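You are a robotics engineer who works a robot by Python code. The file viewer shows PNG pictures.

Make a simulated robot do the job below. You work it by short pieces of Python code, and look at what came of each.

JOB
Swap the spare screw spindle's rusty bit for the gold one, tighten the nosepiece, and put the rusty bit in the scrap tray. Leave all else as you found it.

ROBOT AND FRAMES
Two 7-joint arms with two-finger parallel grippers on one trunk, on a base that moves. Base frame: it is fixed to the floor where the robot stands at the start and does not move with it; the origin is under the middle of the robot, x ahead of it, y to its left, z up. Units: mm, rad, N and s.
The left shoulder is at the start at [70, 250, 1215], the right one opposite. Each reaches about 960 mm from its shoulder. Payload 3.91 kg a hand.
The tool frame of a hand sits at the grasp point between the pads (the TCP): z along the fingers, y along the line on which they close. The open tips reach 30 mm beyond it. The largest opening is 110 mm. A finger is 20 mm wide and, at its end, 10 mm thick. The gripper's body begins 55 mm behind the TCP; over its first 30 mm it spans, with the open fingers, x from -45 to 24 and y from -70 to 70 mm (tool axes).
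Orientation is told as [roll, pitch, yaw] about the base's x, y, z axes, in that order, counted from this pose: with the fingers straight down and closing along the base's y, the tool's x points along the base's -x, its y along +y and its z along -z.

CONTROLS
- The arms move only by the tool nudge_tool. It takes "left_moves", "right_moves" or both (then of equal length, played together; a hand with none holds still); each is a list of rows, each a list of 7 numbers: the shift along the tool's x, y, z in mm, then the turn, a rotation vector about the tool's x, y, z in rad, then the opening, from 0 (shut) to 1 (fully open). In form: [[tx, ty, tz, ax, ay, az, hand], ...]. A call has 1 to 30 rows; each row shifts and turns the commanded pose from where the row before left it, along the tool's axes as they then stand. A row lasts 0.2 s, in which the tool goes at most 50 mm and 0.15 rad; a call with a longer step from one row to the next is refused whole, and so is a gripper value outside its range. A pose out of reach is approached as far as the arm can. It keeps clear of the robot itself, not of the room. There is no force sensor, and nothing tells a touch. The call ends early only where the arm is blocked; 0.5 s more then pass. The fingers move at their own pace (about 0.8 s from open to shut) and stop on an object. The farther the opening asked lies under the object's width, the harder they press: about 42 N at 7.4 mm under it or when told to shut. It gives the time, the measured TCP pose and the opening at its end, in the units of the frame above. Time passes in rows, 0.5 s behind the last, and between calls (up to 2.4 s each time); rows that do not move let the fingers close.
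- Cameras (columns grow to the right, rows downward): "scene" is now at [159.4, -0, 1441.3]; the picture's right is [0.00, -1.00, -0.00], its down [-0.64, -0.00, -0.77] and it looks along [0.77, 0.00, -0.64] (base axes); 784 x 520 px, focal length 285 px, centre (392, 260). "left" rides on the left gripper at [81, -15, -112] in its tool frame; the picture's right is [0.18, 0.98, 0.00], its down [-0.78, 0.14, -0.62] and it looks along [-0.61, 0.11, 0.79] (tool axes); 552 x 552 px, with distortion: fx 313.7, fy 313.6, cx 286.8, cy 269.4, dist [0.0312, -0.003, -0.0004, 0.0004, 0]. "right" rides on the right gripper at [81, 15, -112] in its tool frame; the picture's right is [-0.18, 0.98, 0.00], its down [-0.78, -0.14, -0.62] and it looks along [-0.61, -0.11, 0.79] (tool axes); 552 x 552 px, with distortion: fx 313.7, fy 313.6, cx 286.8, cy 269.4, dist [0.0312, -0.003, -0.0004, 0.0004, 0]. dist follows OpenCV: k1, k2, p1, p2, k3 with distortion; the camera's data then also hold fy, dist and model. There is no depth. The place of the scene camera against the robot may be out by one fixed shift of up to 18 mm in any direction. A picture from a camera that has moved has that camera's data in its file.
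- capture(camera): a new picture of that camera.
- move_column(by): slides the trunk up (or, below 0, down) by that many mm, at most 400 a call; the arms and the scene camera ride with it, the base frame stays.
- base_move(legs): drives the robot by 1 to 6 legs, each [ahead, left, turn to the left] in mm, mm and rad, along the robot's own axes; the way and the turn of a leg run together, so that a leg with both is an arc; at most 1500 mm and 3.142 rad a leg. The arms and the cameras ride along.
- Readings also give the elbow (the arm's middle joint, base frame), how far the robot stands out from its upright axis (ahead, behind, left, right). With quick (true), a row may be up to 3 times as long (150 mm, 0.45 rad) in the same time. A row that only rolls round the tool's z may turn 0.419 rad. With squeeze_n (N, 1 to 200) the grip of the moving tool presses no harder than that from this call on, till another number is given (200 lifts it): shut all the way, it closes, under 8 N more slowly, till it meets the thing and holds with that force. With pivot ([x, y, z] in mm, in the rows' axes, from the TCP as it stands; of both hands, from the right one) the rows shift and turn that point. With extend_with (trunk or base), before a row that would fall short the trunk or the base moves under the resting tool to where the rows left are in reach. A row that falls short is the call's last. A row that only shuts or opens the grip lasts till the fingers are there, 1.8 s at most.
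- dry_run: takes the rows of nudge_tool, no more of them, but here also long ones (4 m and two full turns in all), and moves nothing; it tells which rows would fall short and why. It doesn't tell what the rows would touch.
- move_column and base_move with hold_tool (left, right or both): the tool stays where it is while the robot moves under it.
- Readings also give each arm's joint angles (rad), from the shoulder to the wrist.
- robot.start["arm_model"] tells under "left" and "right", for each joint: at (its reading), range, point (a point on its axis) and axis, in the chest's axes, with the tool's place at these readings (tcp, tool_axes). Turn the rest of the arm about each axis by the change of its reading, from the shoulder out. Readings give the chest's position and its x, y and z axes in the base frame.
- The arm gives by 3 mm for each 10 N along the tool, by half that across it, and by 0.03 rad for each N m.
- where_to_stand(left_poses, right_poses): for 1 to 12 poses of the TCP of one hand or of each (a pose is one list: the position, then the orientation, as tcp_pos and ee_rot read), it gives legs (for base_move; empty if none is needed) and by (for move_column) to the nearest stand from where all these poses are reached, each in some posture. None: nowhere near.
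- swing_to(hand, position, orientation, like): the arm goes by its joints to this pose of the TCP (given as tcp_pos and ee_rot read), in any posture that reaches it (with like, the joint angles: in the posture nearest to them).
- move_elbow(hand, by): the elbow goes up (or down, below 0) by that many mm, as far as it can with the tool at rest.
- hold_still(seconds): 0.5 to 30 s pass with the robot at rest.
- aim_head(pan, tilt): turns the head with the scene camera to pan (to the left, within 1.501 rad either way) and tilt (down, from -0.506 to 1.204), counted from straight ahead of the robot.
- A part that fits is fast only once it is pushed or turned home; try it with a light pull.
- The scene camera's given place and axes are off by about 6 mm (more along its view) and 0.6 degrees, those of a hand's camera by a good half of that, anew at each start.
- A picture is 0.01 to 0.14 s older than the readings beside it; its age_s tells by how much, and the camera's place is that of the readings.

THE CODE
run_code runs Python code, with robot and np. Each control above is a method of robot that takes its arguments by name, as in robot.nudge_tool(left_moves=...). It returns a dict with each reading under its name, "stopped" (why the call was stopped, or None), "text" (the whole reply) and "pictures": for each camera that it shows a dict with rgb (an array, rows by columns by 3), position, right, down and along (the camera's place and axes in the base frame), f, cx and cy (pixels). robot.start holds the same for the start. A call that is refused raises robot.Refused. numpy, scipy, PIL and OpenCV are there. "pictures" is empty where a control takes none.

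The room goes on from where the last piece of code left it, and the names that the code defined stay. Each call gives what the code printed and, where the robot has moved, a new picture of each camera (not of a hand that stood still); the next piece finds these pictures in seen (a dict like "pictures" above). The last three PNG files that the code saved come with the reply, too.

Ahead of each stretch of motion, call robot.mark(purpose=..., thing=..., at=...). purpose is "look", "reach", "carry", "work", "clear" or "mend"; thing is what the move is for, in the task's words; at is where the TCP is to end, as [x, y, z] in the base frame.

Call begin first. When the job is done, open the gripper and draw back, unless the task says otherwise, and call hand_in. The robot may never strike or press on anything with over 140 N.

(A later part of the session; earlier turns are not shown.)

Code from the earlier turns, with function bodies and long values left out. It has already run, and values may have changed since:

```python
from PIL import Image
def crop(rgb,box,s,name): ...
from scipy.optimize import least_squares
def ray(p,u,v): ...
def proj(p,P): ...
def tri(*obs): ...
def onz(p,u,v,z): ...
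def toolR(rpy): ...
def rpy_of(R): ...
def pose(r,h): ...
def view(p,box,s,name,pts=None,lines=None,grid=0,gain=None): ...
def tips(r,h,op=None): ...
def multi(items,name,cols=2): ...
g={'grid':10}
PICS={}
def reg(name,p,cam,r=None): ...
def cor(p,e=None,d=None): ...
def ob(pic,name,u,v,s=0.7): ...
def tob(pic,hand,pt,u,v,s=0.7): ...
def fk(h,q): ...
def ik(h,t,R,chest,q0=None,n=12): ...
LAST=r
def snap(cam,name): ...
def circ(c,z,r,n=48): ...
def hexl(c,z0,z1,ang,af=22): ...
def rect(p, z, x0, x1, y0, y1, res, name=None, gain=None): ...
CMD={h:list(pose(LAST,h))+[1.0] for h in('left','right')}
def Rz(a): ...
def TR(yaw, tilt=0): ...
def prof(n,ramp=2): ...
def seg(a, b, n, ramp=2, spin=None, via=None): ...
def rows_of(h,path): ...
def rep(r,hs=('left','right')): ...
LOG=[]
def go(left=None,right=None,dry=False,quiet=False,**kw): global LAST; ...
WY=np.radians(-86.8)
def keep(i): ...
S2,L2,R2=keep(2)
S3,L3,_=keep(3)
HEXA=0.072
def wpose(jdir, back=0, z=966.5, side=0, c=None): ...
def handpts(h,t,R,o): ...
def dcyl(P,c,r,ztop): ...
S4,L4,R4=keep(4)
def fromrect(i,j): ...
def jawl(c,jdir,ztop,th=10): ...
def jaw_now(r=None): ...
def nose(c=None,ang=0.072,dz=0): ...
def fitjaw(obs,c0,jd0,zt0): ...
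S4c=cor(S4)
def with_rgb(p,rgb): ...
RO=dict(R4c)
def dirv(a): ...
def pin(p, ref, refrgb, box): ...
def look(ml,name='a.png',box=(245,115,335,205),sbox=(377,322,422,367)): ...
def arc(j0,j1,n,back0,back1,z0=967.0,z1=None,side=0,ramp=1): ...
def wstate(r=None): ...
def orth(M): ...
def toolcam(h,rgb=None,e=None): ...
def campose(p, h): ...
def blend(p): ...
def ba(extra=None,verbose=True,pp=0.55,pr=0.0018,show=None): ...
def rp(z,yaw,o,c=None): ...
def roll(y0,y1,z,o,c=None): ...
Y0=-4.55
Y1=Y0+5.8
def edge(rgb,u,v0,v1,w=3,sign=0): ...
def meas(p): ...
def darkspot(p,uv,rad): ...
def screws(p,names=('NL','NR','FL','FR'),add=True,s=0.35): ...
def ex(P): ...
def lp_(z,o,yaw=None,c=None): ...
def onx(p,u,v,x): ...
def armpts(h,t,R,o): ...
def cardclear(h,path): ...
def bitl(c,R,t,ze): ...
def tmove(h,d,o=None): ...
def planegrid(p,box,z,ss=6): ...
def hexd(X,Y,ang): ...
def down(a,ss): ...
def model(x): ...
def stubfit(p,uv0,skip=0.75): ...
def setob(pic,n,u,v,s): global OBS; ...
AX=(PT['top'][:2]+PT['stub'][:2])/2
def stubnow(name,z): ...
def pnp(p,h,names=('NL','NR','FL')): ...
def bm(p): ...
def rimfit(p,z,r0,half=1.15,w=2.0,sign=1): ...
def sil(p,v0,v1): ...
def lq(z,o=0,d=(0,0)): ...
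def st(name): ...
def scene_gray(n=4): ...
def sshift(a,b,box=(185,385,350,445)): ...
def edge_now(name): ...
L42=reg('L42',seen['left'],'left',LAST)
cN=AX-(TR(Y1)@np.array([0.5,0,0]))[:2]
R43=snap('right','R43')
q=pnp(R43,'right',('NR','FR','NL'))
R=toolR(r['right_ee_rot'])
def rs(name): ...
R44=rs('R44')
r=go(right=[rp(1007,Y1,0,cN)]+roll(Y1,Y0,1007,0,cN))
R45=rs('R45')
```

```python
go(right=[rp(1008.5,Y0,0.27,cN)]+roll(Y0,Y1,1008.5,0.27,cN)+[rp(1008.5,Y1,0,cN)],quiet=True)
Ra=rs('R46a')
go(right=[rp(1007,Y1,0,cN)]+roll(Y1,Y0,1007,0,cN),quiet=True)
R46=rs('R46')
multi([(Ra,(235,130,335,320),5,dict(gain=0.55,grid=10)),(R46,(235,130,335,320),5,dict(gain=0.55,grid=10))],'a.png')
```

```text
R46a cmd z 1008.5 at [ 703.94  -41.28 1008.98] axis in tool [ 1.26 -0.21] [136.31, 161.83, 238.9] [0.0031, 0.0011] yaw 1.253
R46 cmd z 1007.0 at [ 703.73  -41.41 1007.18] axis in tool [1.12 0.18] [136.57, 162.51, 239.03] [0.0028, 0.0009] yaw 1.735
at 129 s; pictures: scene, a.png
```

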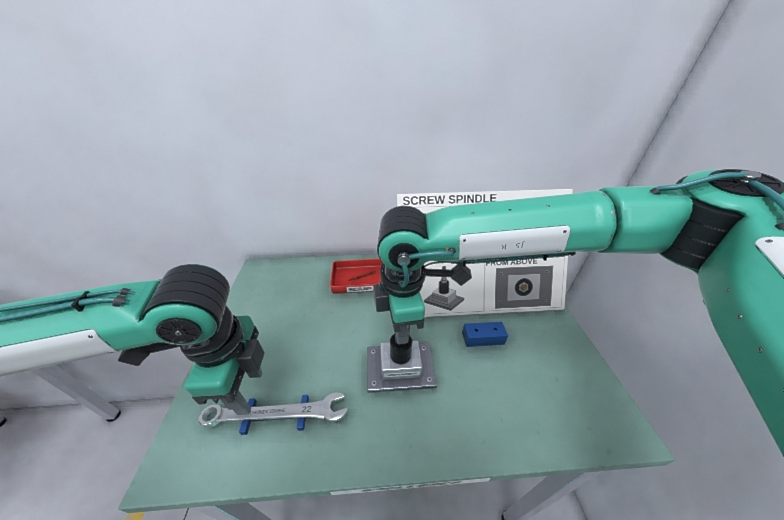

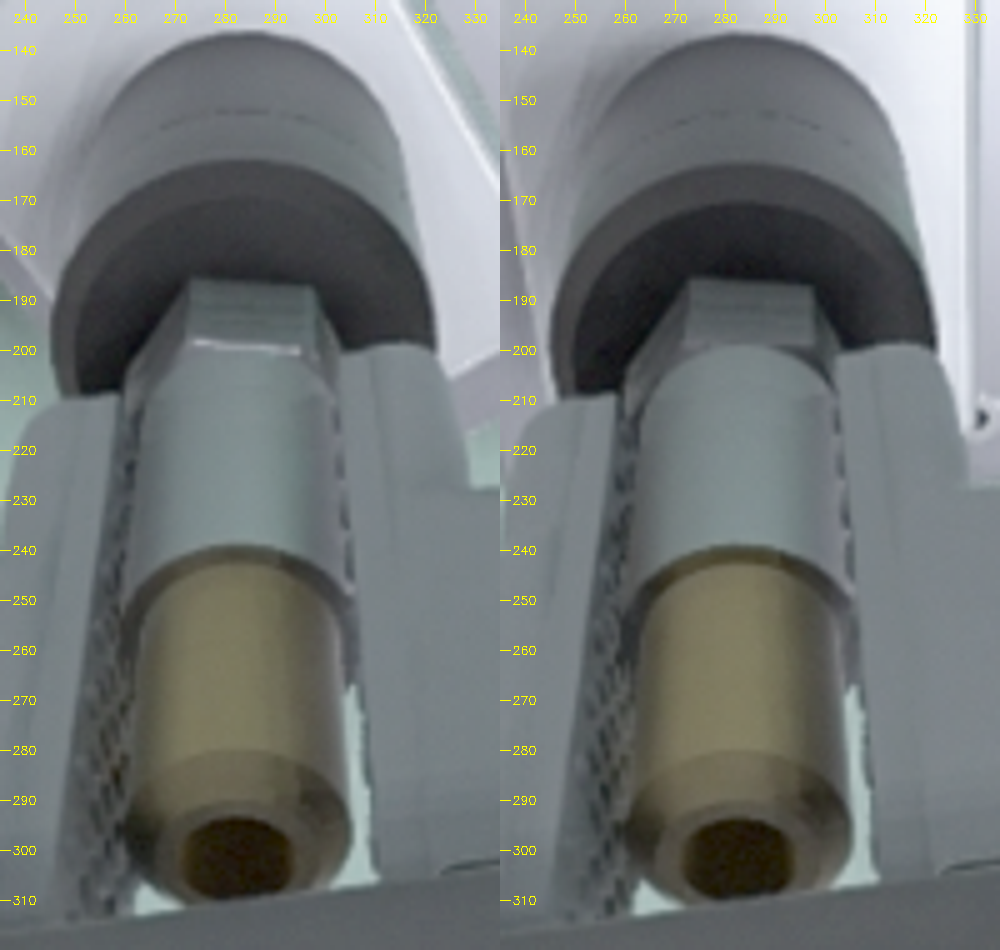

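```python
cN2=AX+[0.1,-0.2]
go(right=[rp(1007,Y0,0.27,cN2)]+roll(Y0,Y1,1007,0.27,cN2)+[rp(1007,Y1,0,cN2)],quiet=True)
Ra=rs('R47a')
go(right=[rp(1005.7,Y1,0,cN2)]+roll(Y1,Y0,1005.7,0,cN2),quiet=True)
R47=rs('R47')
multi([(Ra,(235,130,335,320),5,dict(gain=0.55,grid=10)),(R47,(235,130,335,320),5,dict(gain=0.55,grid=10))],'a.png')
```

```text
R47a cmd z 1007.0 at [ 703.74  -42.17 1007.49] axis in tool [ 0.36 -0.12] [138.44, 164.4, 240.79] [0.0034, 0.0009] yaw 1.255
R47 cmd z 1005.7 at [ 703.91  -42.03 1005.77] axis in tool [0.48 0.25] [139.13, 165.71, 240.8] [0.0031, 0.0009] yaw 1.735
at 137 s; pictures: scene, a.png
```

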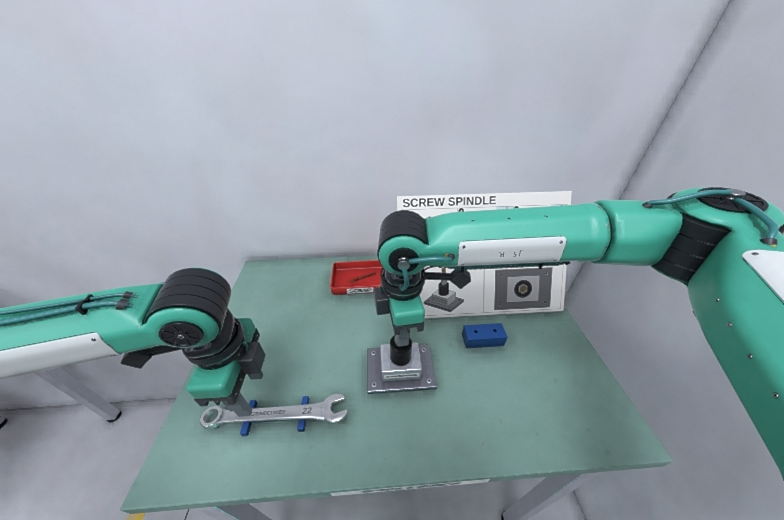

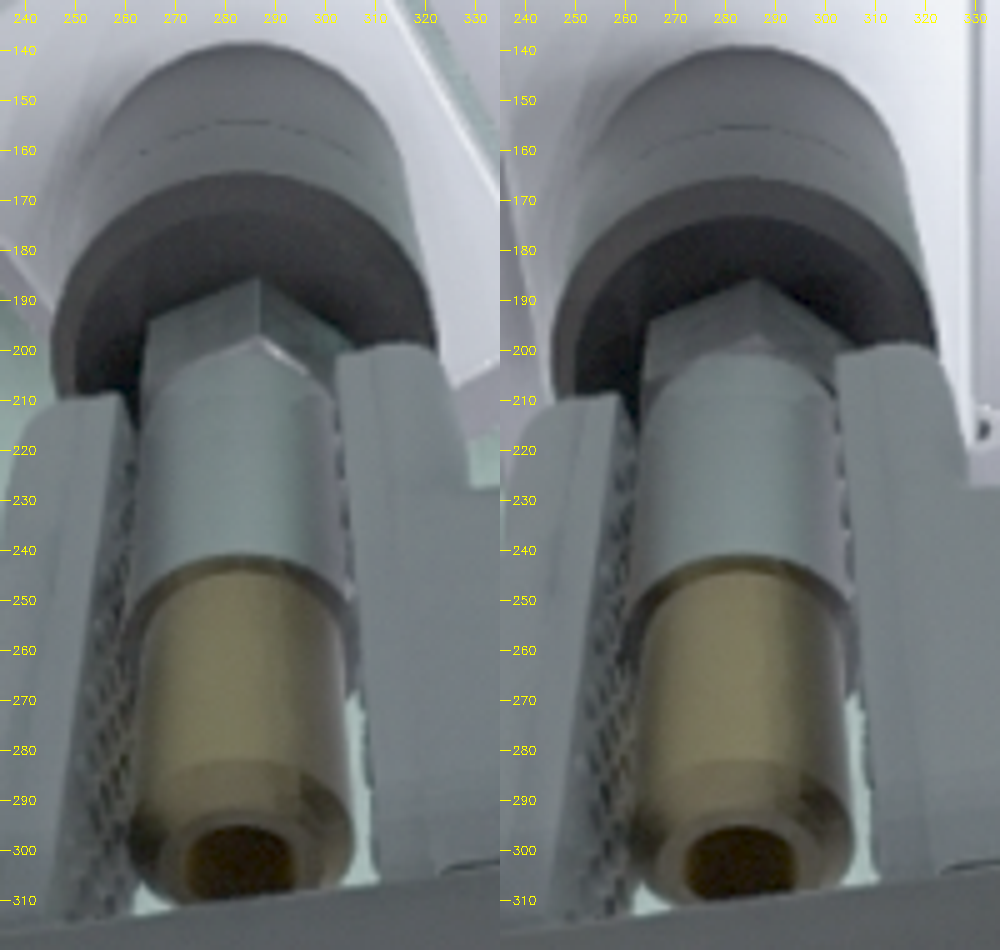

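```python
Lw=snap('left','Lw');blend(Lw);blend(L42)
Image.fromarray(np.vstack([rect(cor(L2),879,575,645,85,315,0.16),rect(cor(Lw),879,575,645,85,315,0.16)])).save('b.png')
print(campose(cor(L2),'left')[0],campose(cor(Lw),'left')[0])
Ym=Y0+2.0
go(right=[rp(1006.5,Y0,0.27,cN2)]+roll(Y0,Ym,1006.5,0.27,cN2)+[rp(1006.5,Ym,0,cN2)],quiet=True)
Ra=snap('right','R48a')
go(right=[rp(1006.5,Ym+(Y0-Ym)*s,0,cN2) for s in prof(8,1)])
R48=rs('R48')
multi([(Ra,(235,130,335,320),5,dict(gain=0.55,grid=10)),(R48,(235,130,335,320),5,dict(gain=0.55,grid=10))],'a.png')
```

```text
[ 603.41  212.21 1002.88] [604.91 209.02 985.95]
t 141.5 chest [222.1, -21.8, 1220.8]
right tcp [ 703.1  -40.9 1005.4] rot [0.001, 0.001, 1.739] open 20.3 | err [-0.74  1.85 -1.1 ] [-1.2  0.8  5.8] q [1.613, 0.403, -1.677, 1.932, -1.569, 1.475, 2.937]
R48 cmd z 1006.5 at [ 703.83  -41.63 1006.27] axis in tool [0.89 0.24] [137.72, 163.69, 238.24] [0.0032, 0.0006] yaw 1.739
at 141 s; pictures: scene, b.png, a.png
```

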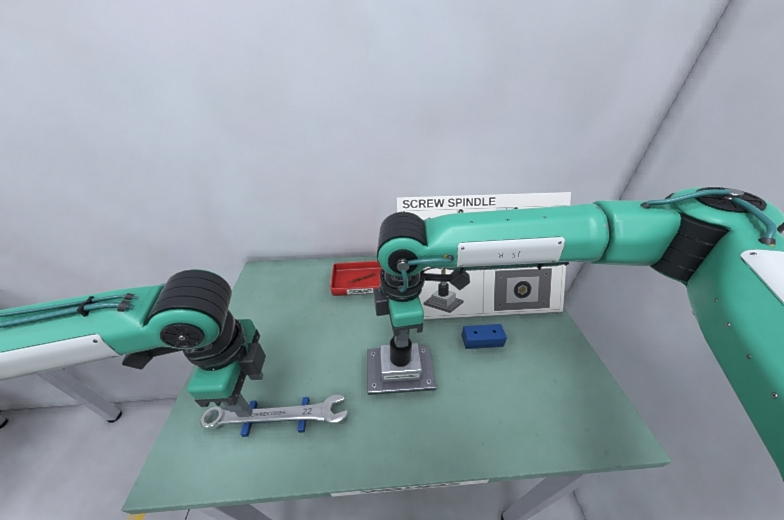

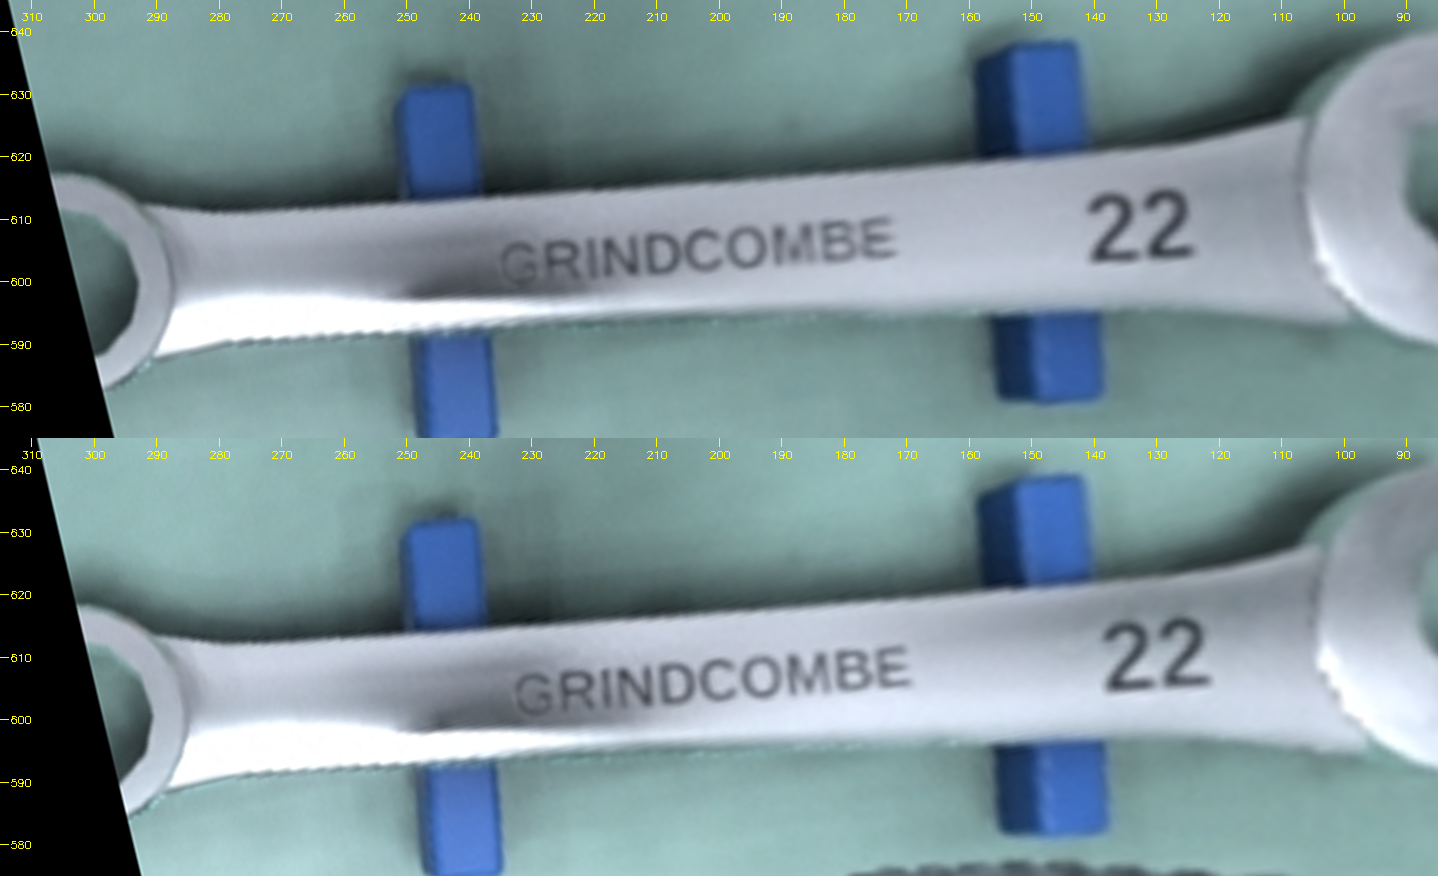

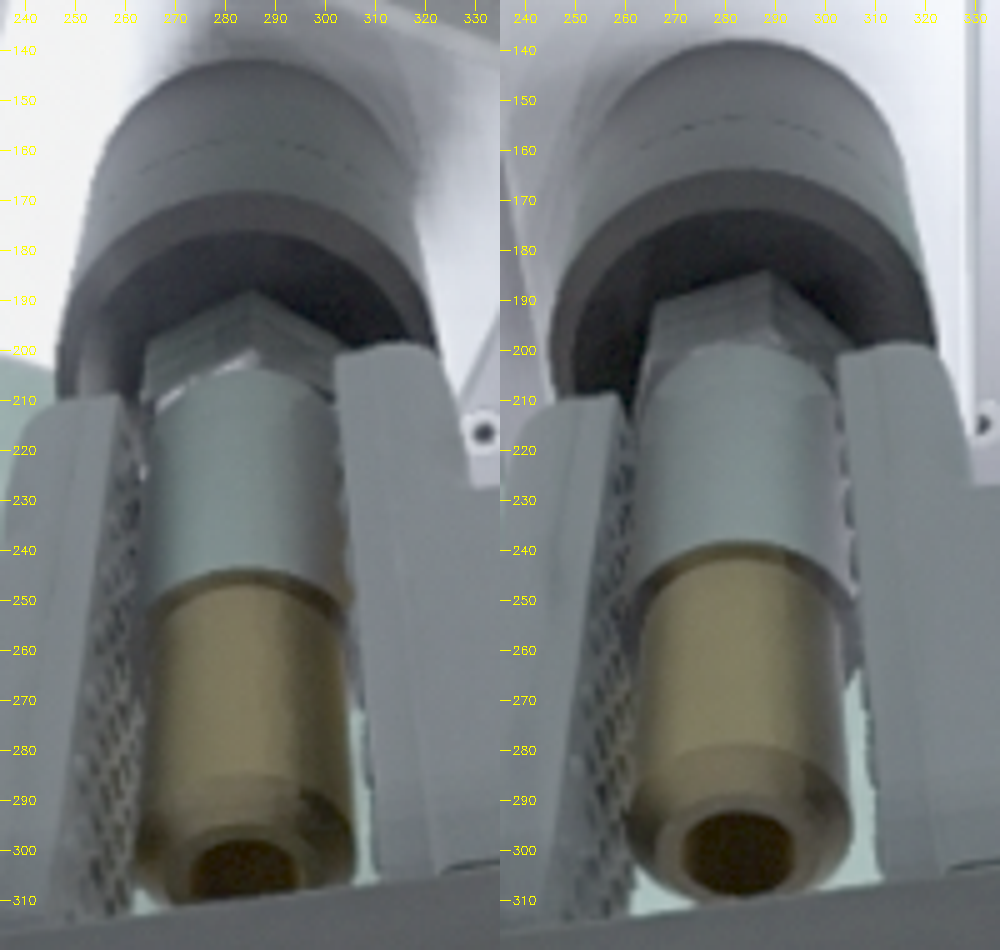

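```python
CMD['left'][0]=np.array([604.9,209.0,986.0]);WG=np.array([605.3,208.0,897.])
pl=seg(CMD['left'],(WG,TR(WY),0.3),7)+[(WG,TR(WY),0.0)]*4
o1=rp(1006.5,Y0,0.3,cN2);u1=rp(1040,Y0,0.6,cN2)
Ro=TR(-4.45,0.436);to=np.array([AX[0],AX[1],966])-Ro@np.array([0,0,112])
pr=[o1,o1]+seg(o1,(to,Ro,1.0),9,via=[[cN2[0],cN2[1],1060],[706,-55,1072]])
print([round(dcyl(handpts('right',*a),AX,10,1036),1) for a in pr])
robot.mark(purpose='reach',thing='wrench',at=[float(v) for v in WG])
r=go(pl,pr)
R49=snap('right','R49');S49=snap('scene','S49');L49=snap('left','L49')
view(R49,(245,120,335,260),8,'a.png',gain=0.7,grid=10)
multi([(L3,(235,0,400,305),3,g),(L49,(235,0,400,305),3,g)],'b.png')
```

```text
[np.float64(6.4), np.float64(6.4), np.float64(8.3), np.float64(11.9), np.float64(17.5), np.float64(23.1), np.float64(28.6), np.float64(34.5), np.float64(42.0), np.float64(48.0), np.float64(51.4)]
t 144.1 chest [222.3, -22.1, 1220.8]
left tcp [604.3 207.6 896. ] rot [0.002, -0.003, -1.513] open 21.8 | err [-1.  -0.4 -1. ] [-2.9 -2.2  1.9] q [1.126, 1.018, -1.52, 2.327, 1.169, -1.489, -0.204]
right tcp [ 716.5  -88.1 1068.1] rot [0.001, -0.437, 1.835] open 110.2 | err [0.49 0.13 0.58] [0.7 1.1 2.2] q [1.517, 0.702, -1.447, 1.981, -1.344, 1.295, 2.571]
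at 144 s; pictures: scene, right, left, a.png, b.png
```

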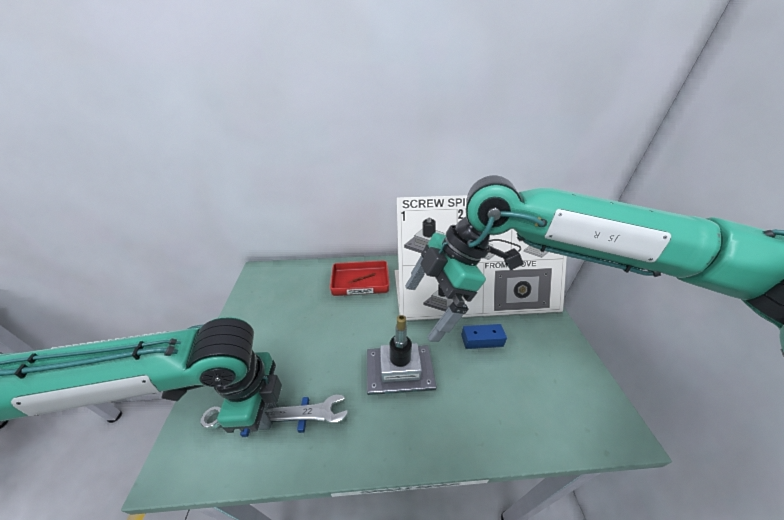

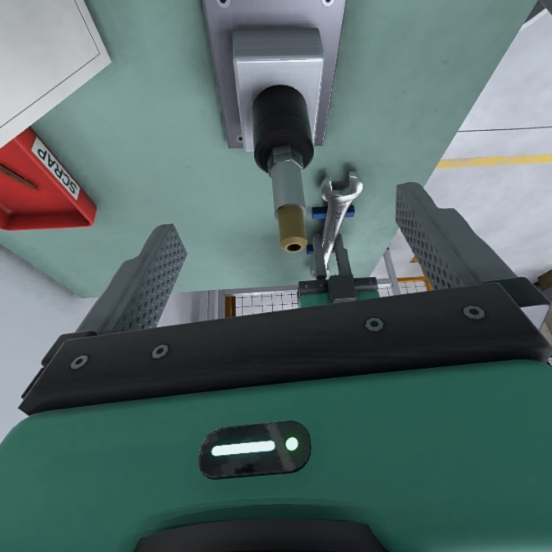

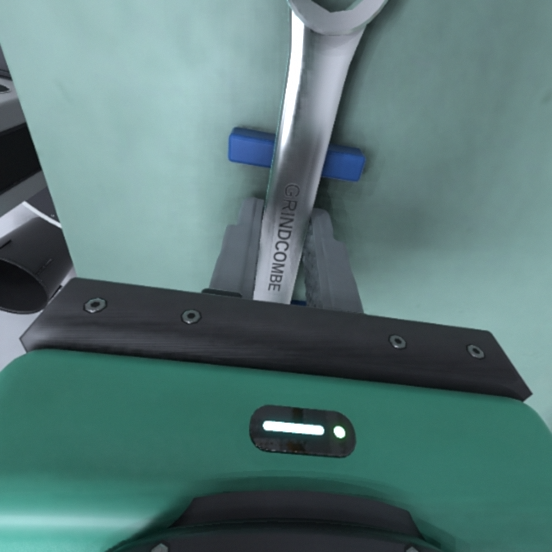

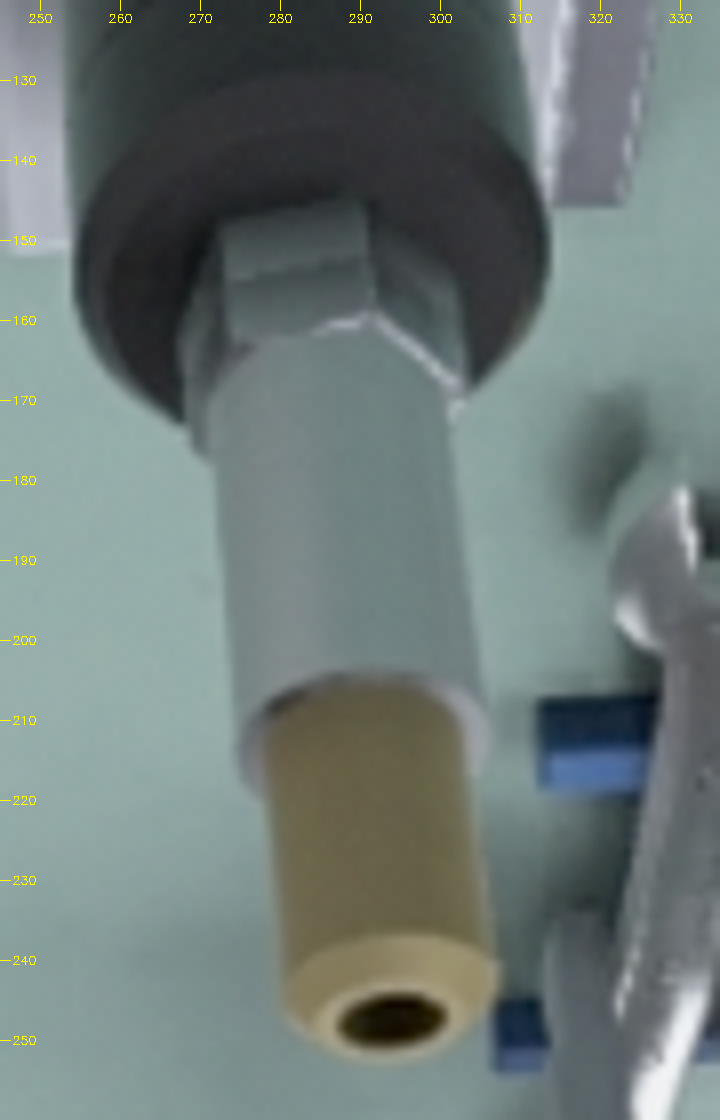

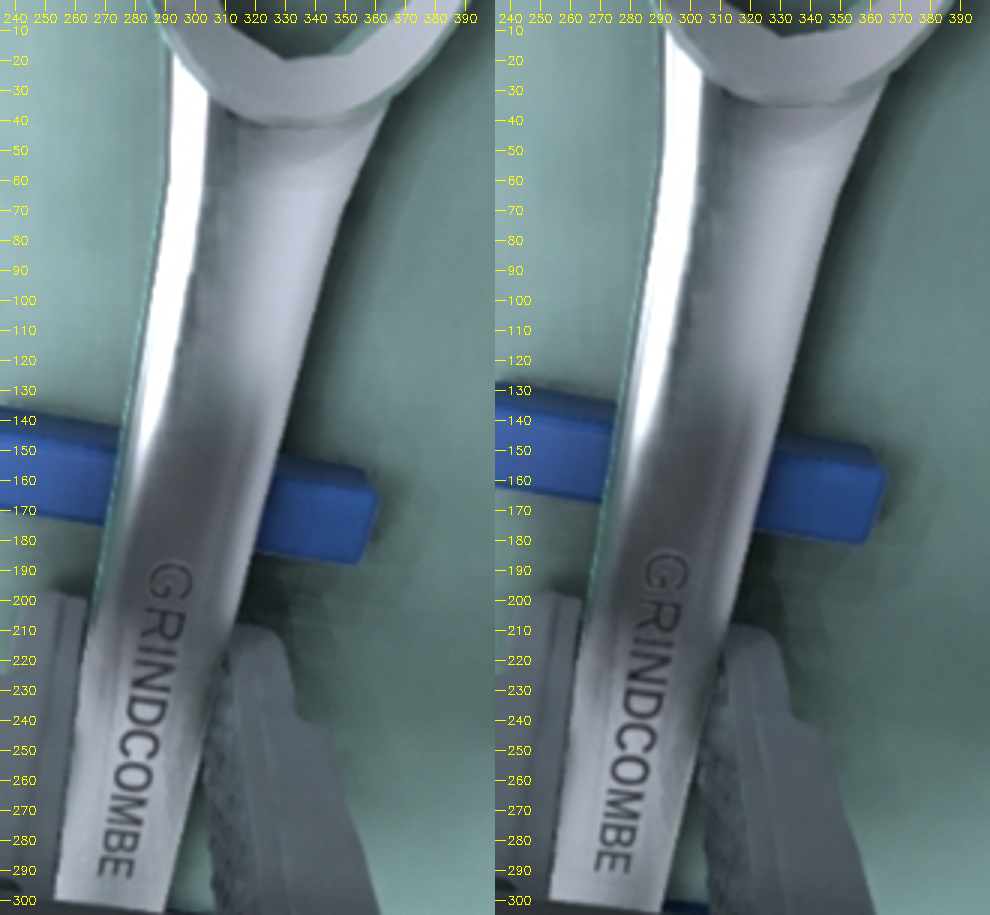

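```python
def pinR(rgb): return pin(rgb,RO,R4['rgb'],(270,215,302,255))[0]
AXo=np.array([703.04,-42.84])   # axis as the pinned views RO and S4c see it
a=pinR(R49['rgb'])
def hexang(a,pts,a0):
    def f(x):
        H=hexl(AXo+x[1:3],959.5,973,x[0]);V=proj(a,np.vstack([H[0][:6],H[1][:6]]))
        return np.r_[np.concatenate([V[np.argmin(np.linalg.norm(V[6*l:6*l+6]-(u,v),axis=1))+6*l]-(u,v) for l,u,v in pts]),x[1:3]/0.5]
    s=least_squares(f,[a0,0,0]);return s.x,s.fun.round(1)
print(hexang(a,[(0,272.3,148.7),(0,290.5,144.7),(1,291.8,159.0),(0,301.3,154.3),(1,303,168.5)],np.radians(16)))
x,_=hexang(a,[(0,272.3,148.7),(0,290.5,144.7),(1,291.8,159.0),(0,301.3,154.3),(1,303,168.5)],np.radians(16));HA=x[0];print(np.degrees(HA))
multi([(a,(260,135,312,185),14,dict(lines=hexl(AXo,959.5,973,HA),gain=0.7)),(with_rgb(RO,R4['rgb']),(260,135,312,185),14,dict(lines=hexl(AXo,959.5,973,HEXA),gain=0.7))],'a.png')
tl=toolcam('left')
F3=[(330.3,20.2),(286.5,187.2),(272.5,292)];F49=[(330.7,12.7),(286.7,183.8),(272.5,290.7)]
P3=np.array([onz(tl,*uv,z) for uv,z in zip(F3,(15,17.5,17.5))])
s=least_squares(lambda d:(proj(tl,P3+d)-F49).ravel(),[0,0,0]);print(s.x,s.fun.round(1));dJ=s.x
```

```text
(array([ 0.3 ,  0.17, -0.12]), array([ 0.1,  0.1, -0.4,  0. , -0.1, -0.1,  0.3,  0.4,  0.5,  0.1,  0.3, -0.2]))
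17.361356811582926
[ 1.76 -0.35 -0.71] [ 0.3  0.  -0.3  0.2 -0.2 -0.2]
at 144 s; pictures: a.png
```

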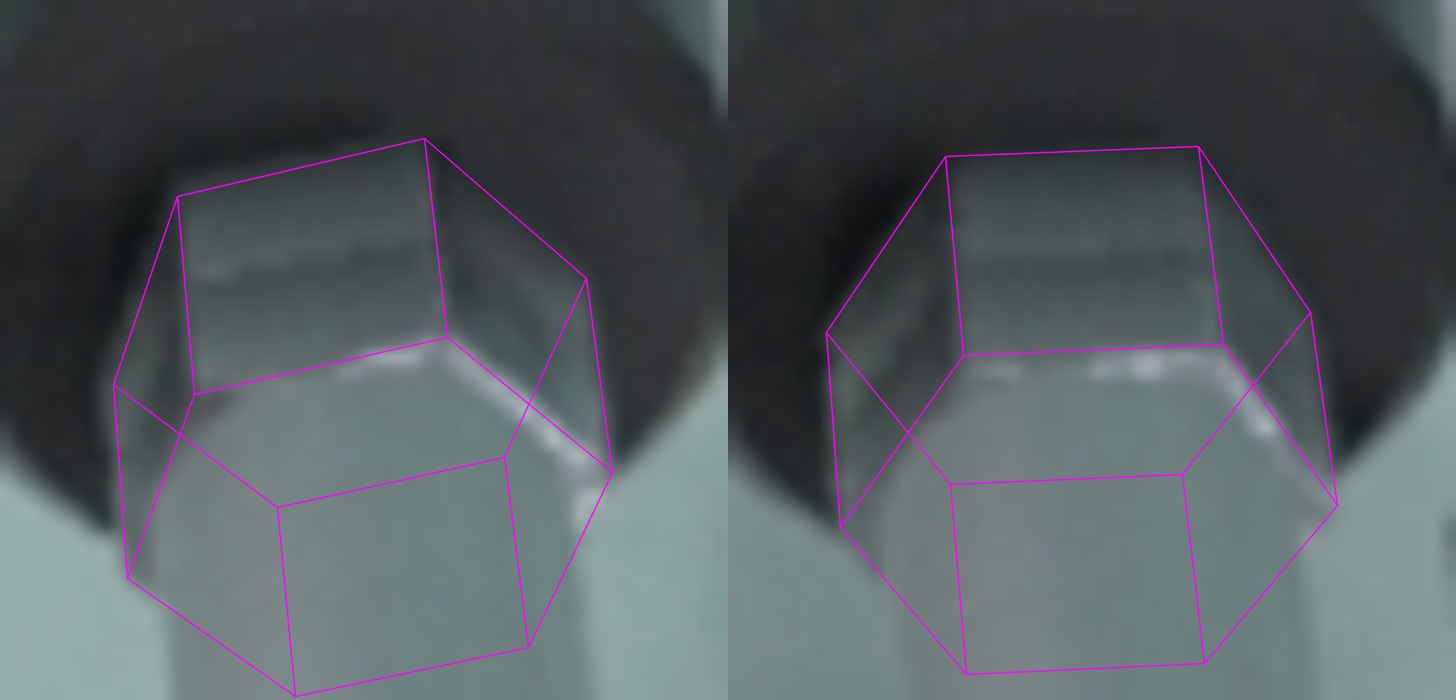

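```python
for x_ in LOG[2:8]: print(x_['time_s'],x_['chest axes'],x_['left_joint angles'])
JAW=np.array([-130.4,2.9,20.5])+dJ
JD2=HA-np.pi/3
CMD['left'][0]=CMD['left'][0]+[-0.5,-0.2,-0.7]
b=wpose(JD2,33,968.5,c=AXo)
up=(CMD['left'][0]+[0,0,22],TR(WY),0.0)
pl=seg(CMD['left'],up,2,ramp=1)+seg(up,b,12,via=[WG+[0,0,100],b[0]+[-24,22,5]])
jp=np.array([p[0]+p[1]@JAW for p in pl]);print(np.c_[jp,np.hypot(*(jp[:,:2]-AX).T)].round())
robot.mark(purpose='carry',thing='wrench',at=[float(v) for v in wpose(JD2,3,c=AXo)[0]])
r=go(pl);print(r['chest axes'])
def look(ml,name='a.png',box=(255,130,345,220),sbox=(372,322,417,367)):
    a=pinR(robot.capture(camera='right')['pictures']['right']['rgb']);b,d2=pin(robot.capture(camera='scene')['pictures']['scene']['rgb'],S4c,S4['rgb'],(408,365,440,395))
    multi([(a,box,8,dict(lines=ml,gain=0.7)),(b,sbox,16,dict(lines=ml,gain=0.7)),(a,box,8,dict(grid=10,gain=0.7)),(b,sbox,16,dict(grid=10,gain=0.7))],name)
    return a,b
a,b=look(nose(AXo,HA)+jawl(AXo-33*dirv(JD2),JD2,972.75,8.5))
```

```text
13.1 [[1.0, 0.0079, -0.004], [-0.0079, 1.0, 0.0], [0.004, 0.0, 1.0]] [1.335, 0.705, -1.424, 2.255, 1.424, -1.681, 0.284]
14.0 [[1.0, 0.0079, -0.004], [-0.0079, 1.0, 0.0001], [0.004, 0.0, 1.0]] [1.33, 0.684, -1.431, 2.227, 1.412, -1.676, 0.276]
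15.4 [[1.0, 0.0079, -0.0036], [-0.0079, 1.0, -0.0011], [0.0036, 0.0012, 1.0]] [1.337, 0.621, -1.435, 2.169, 1.41, -1.689, 0.278]
16.7 [[1.0, 0.0078, -0.0051], [-0.0078, 1.0, -0.0004], [0.0051, 0.0005, 1.0]] [1.328, 0.611, -1.431, 2.208, 1.396, -1.698, 0.438]
17.7 [[1.0, 0.0079, -0.0048], [-0.0079, 1.0, -0.0004], [0.0048, 0.0005, 1.0]] [1.321, 0.597, -1.429, 2.224, 1.395, -1.705, 0.538]
19.7 [[1.0, 0.008, -0.004], [-0.008, 1.0, 0.0002], [0.004, -0.0002, 1.0]] [1.326, 0.414, -1.454, 2.269, 1.41, -1.724, 1.368]
[[615.  79. 888. 151.]
 [615.  79. 899. 151.]
 [617.  79. 906. 150.]
 [621.  77. 920. 146.]
 [626.  71. 936. 138.]
 [630.  61. 949. 127.]
 [635.  48. 959. 114.]
 [639.  34. 965. 100.]
 [644.  20. 969.  86.]
 [650.   6. 970.  72.]
 [658.  -6. 971.  58.]
 [667. -15. 970.  46.]
 [675. -19. 969.  37.]
 [679. -20. 968.  33.]]
t 148.1 chest [222.9, -23.5, 1214.2]
left tcp [609.9  88.8 987.4] rot [0.003, 0.002, -1.008] open 21.8 | err [ 2.15  1.99 -0.89] [ 3.3 -1.5 -2. ] q [1.293, 0.651, -1.4, 2.311, 1.405, -1.723, 0.613]
[[1.0, 0.0078, -0.0039], [-0.0078, 1.0, 0.0], [0.0039, 0.0, 1.0]]
at 148 s; pictures: scene, left, a.png
```

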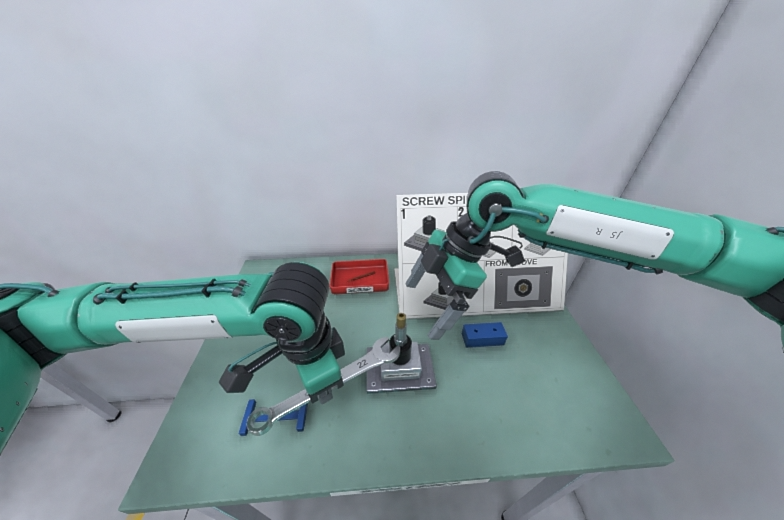

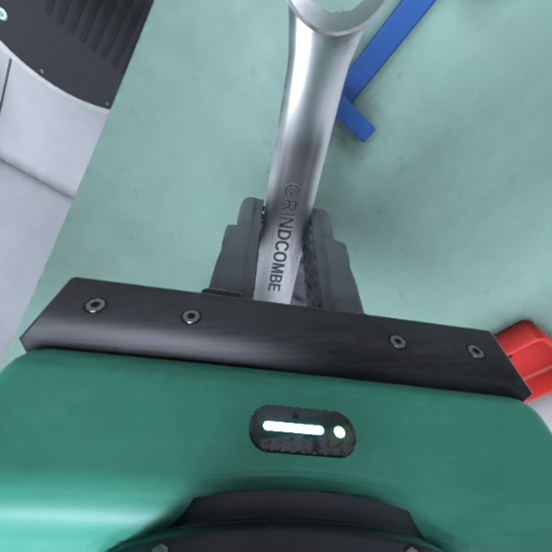

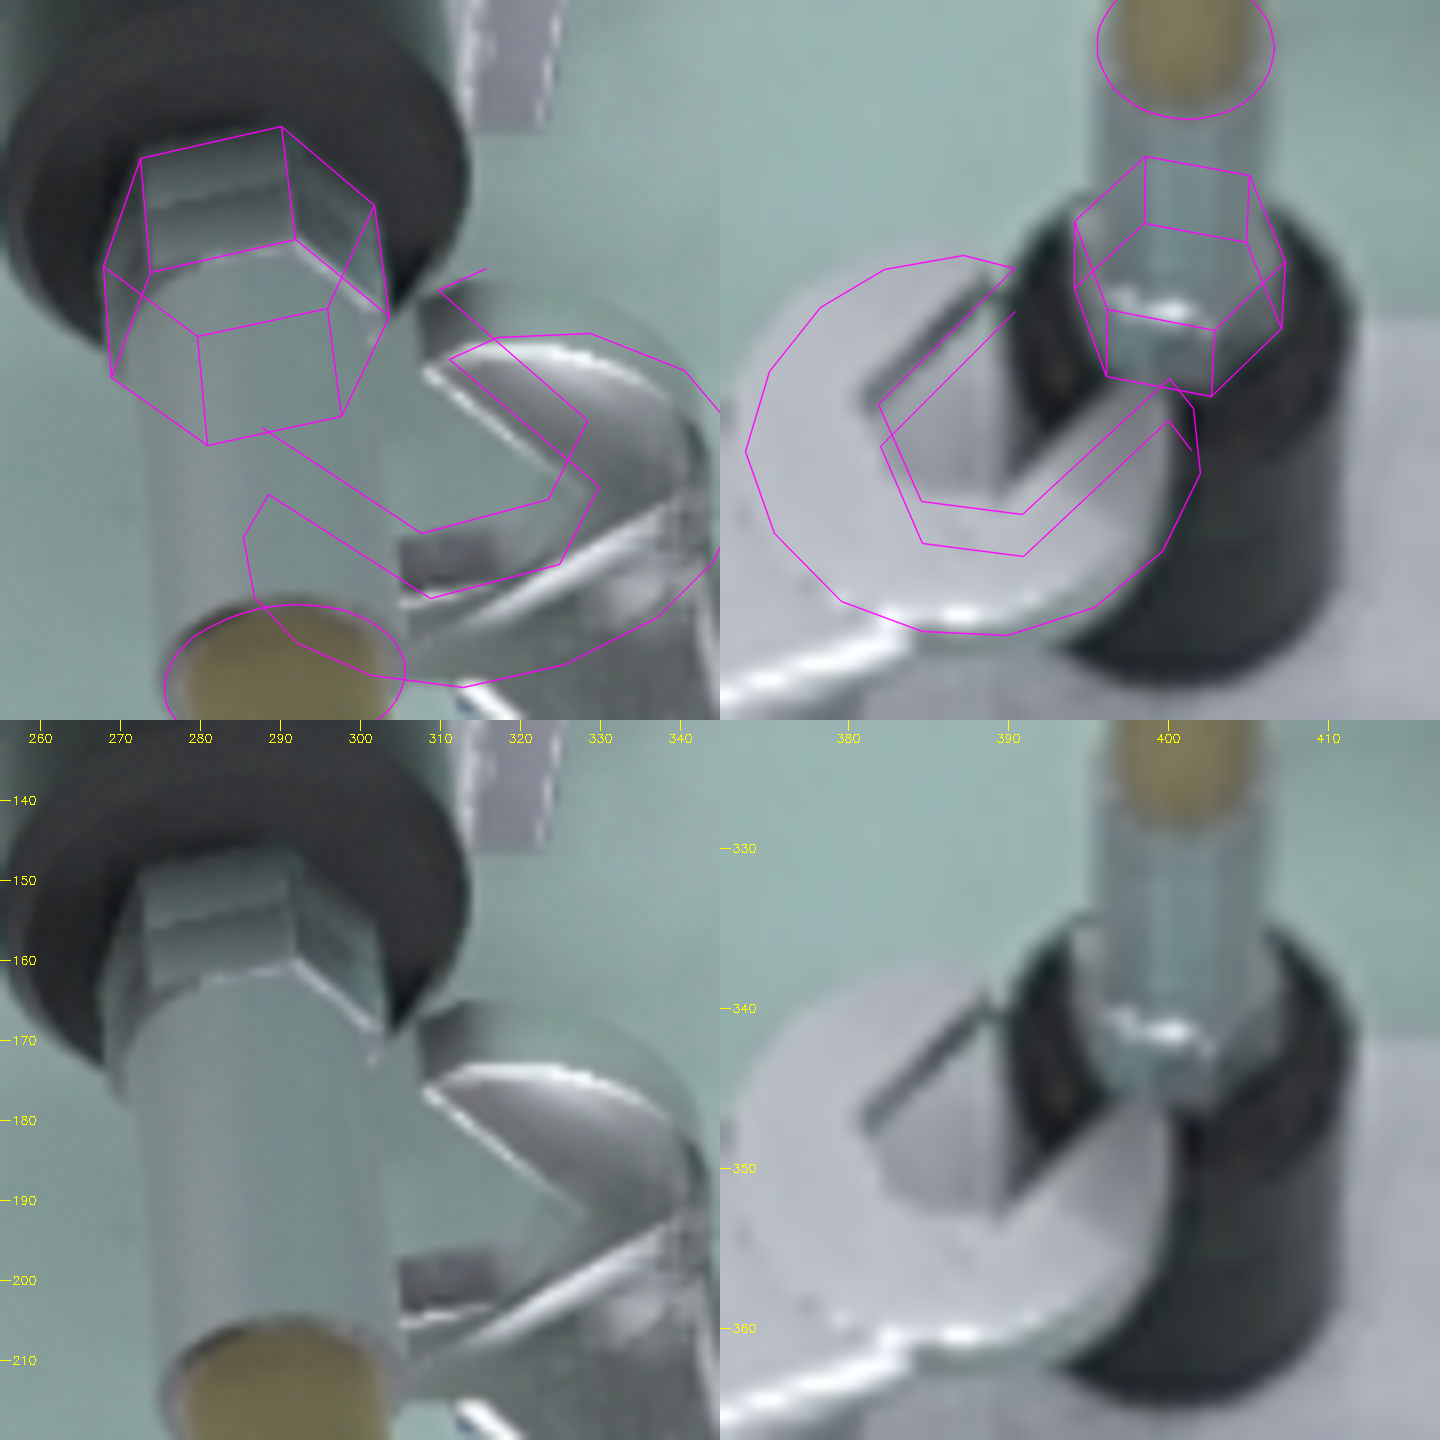

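```python
AXn=AX.copy();AX=AXo.copy()
x=fitjaw([(a,4,0,308.0,176.6,.7),(a,4,1,307.2,168.5,.7),(a,3,0,328.5,191.8,.7),(b,4,0,398.3,345.3,.7),(b,3,0,389.5,353.4,.5),(b,1,0,380.8,346.5,.5),(b,0,0,388.8,338.2,.6)],AXo-33*dirv(JD2),JD2,972.7)
c_meas=np.array([x[0],x[1],x[2]-4.25]);CMD['left'][0]=c_meas-CMD['left'][1]@JAW;print(CMD['left'][0])
r=go(seg(CMD['left'],wpose(JD2,25.5,967,0.1),3,ramp=1))
a,b=look(nose(AXo,HA)+jawl(AXo-25.5*dirv(JD2),JD2,971.25,8.5))
```

```text
jaw [680.09 -18.2  972.24] dir -42.170441482324804 th 8.191141723628043 back 33.556925522583406 side 2.8552349099859895 res [ 0.7  0.2  0.1 -0.2 -1.5  0.6  0.7 -0.3  0.4  0.5 -0.3  0.7  0.5  0.2  0.5 -0.4 -0.2]
[609.07  89.1  987.78]
t 149.0 chest [222.9, -23.7, 1214.2]
left tcp [611.8  80.2 986. ] rot [0.003, 0.004, -1.008] open 21.8 | err [-1.54 -1.61 -0.79] [ 5.  -0.4 -2. ] q [1.295, 0.627, -1.401, 2.292, 1.401, -1.724, 0.618]
at 149 s; pictures: scene, left, a.png
```

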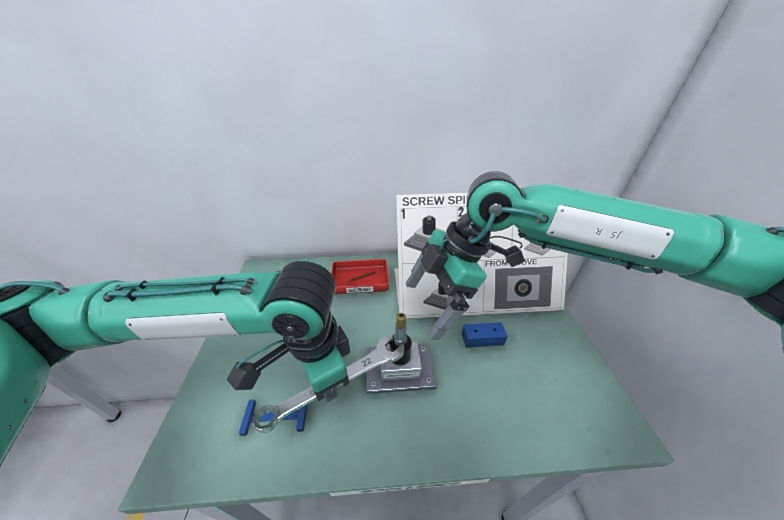

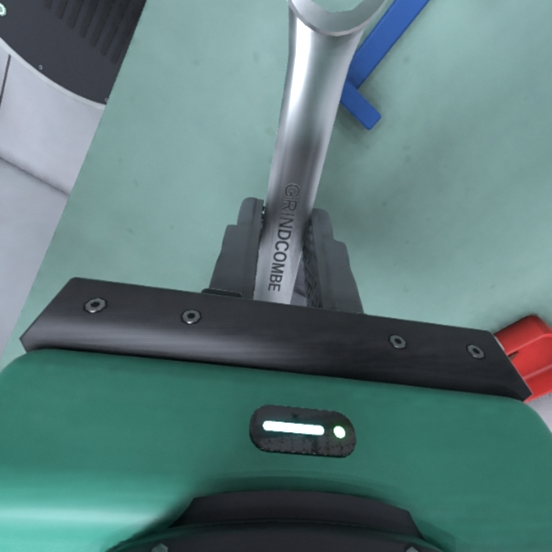

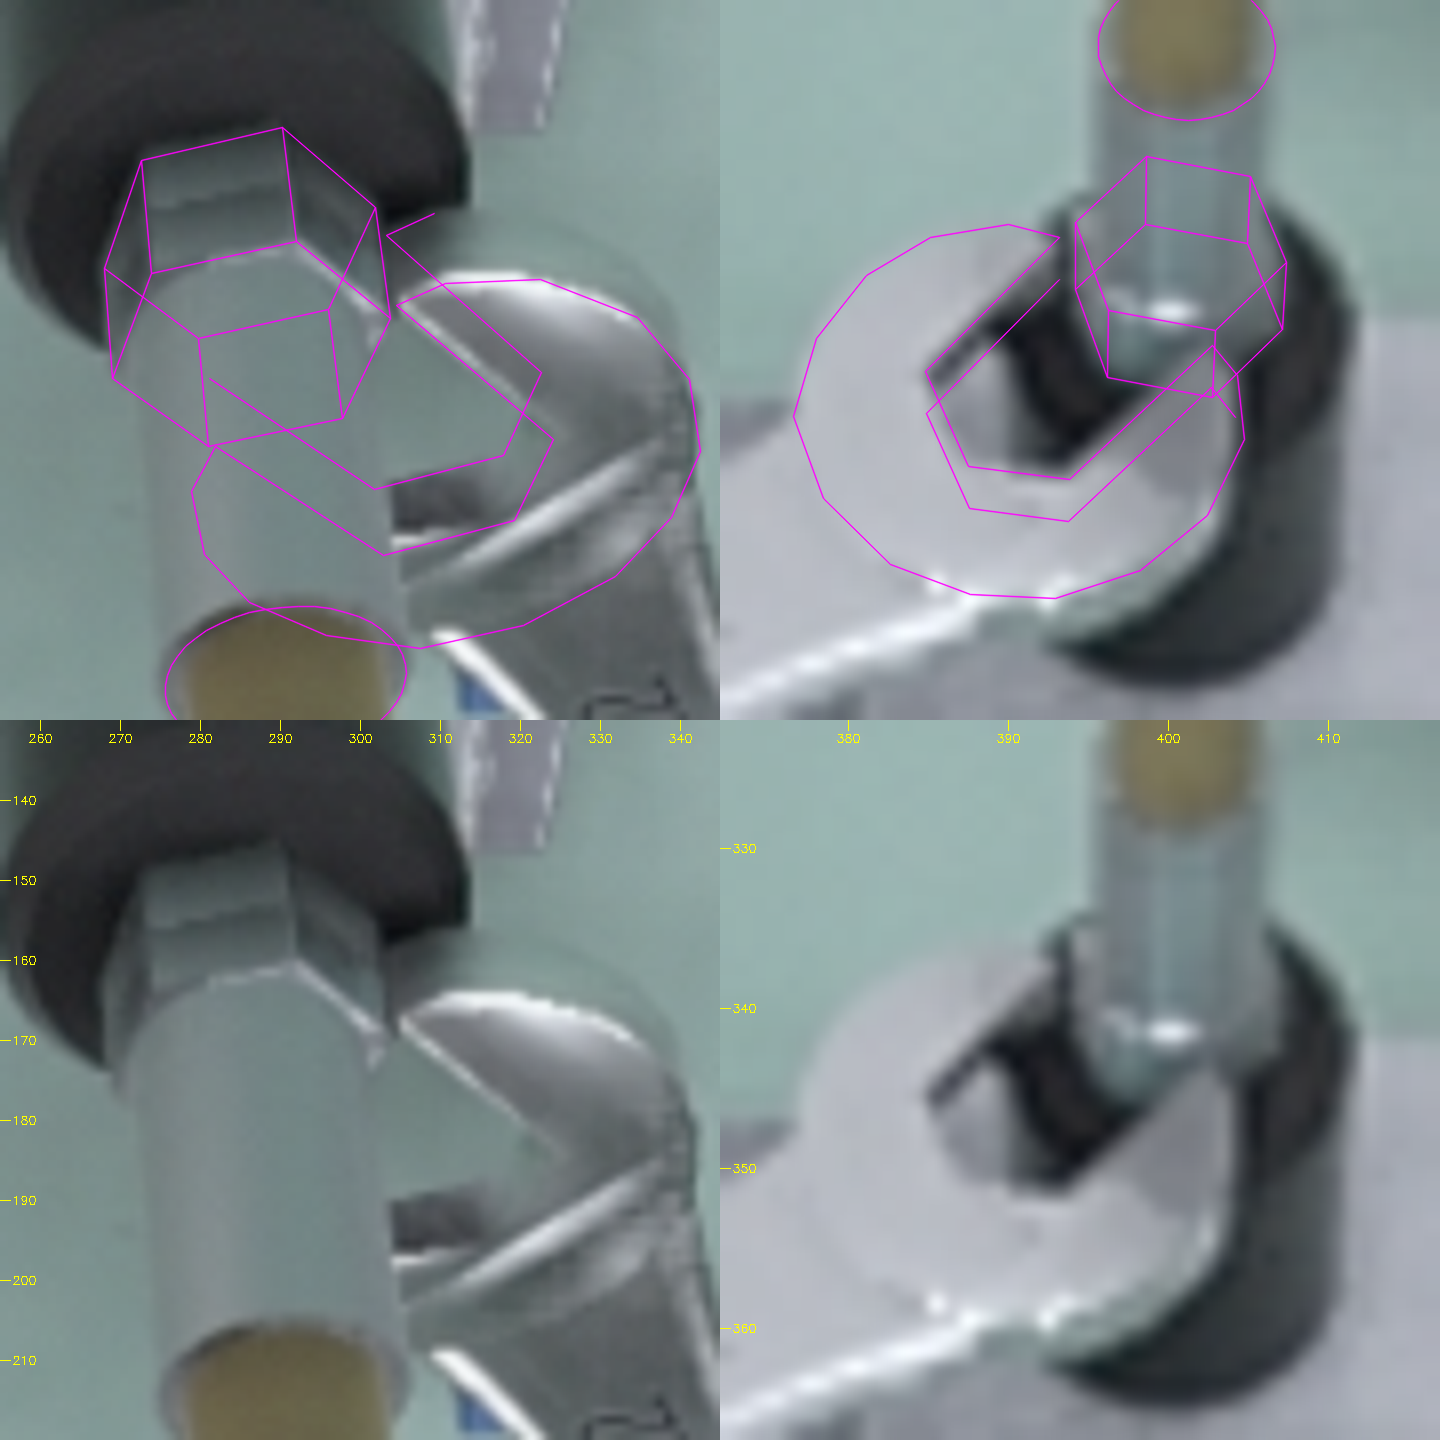

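```python
robot.mark(purpose='work',thing='nosepiece',at=[float(v) for v in wpose(JD2-np.radians(19),3.5)[0]])
r=go(seg(CMD['left'],wpose(JD2,3.5,967.2,0.3),5,ramp=1));wstate();print(r['chest axes'])
a,b=look(nose(AXo,HA)+jawl(AXo-3.5*dirv(JD2),JD2,971.25,8.5),box=(245,115,335,205),sbox=(377,322,422,367))
```

```text
t 150.4 chest [221.2, -23.4, 1214.2]
left tcp [629.2  69.7 985.8] rot [0.005, 0.005, -1.011] open 21.8 | err [-0.46  2.65 -1.19] [ 6.9 -1.6 -5. ] q [1.302, 0.585, -1.403, 2.234, 1.396, -1.728, 0.597]
tool err [2.48 1.03 1.19] rot err [-5.  5.  5.] bearing 123.27 cmd 123.73 radius 134.6 chest [221.2, -23.4, 1214.2]
[[1.0, 0.0079, -0.0035], [-0.0079, 1.0, -0.0006], [0.0034, 0.0006, 1.0]]
at 150 s; pictures: scene, left, a.png
```

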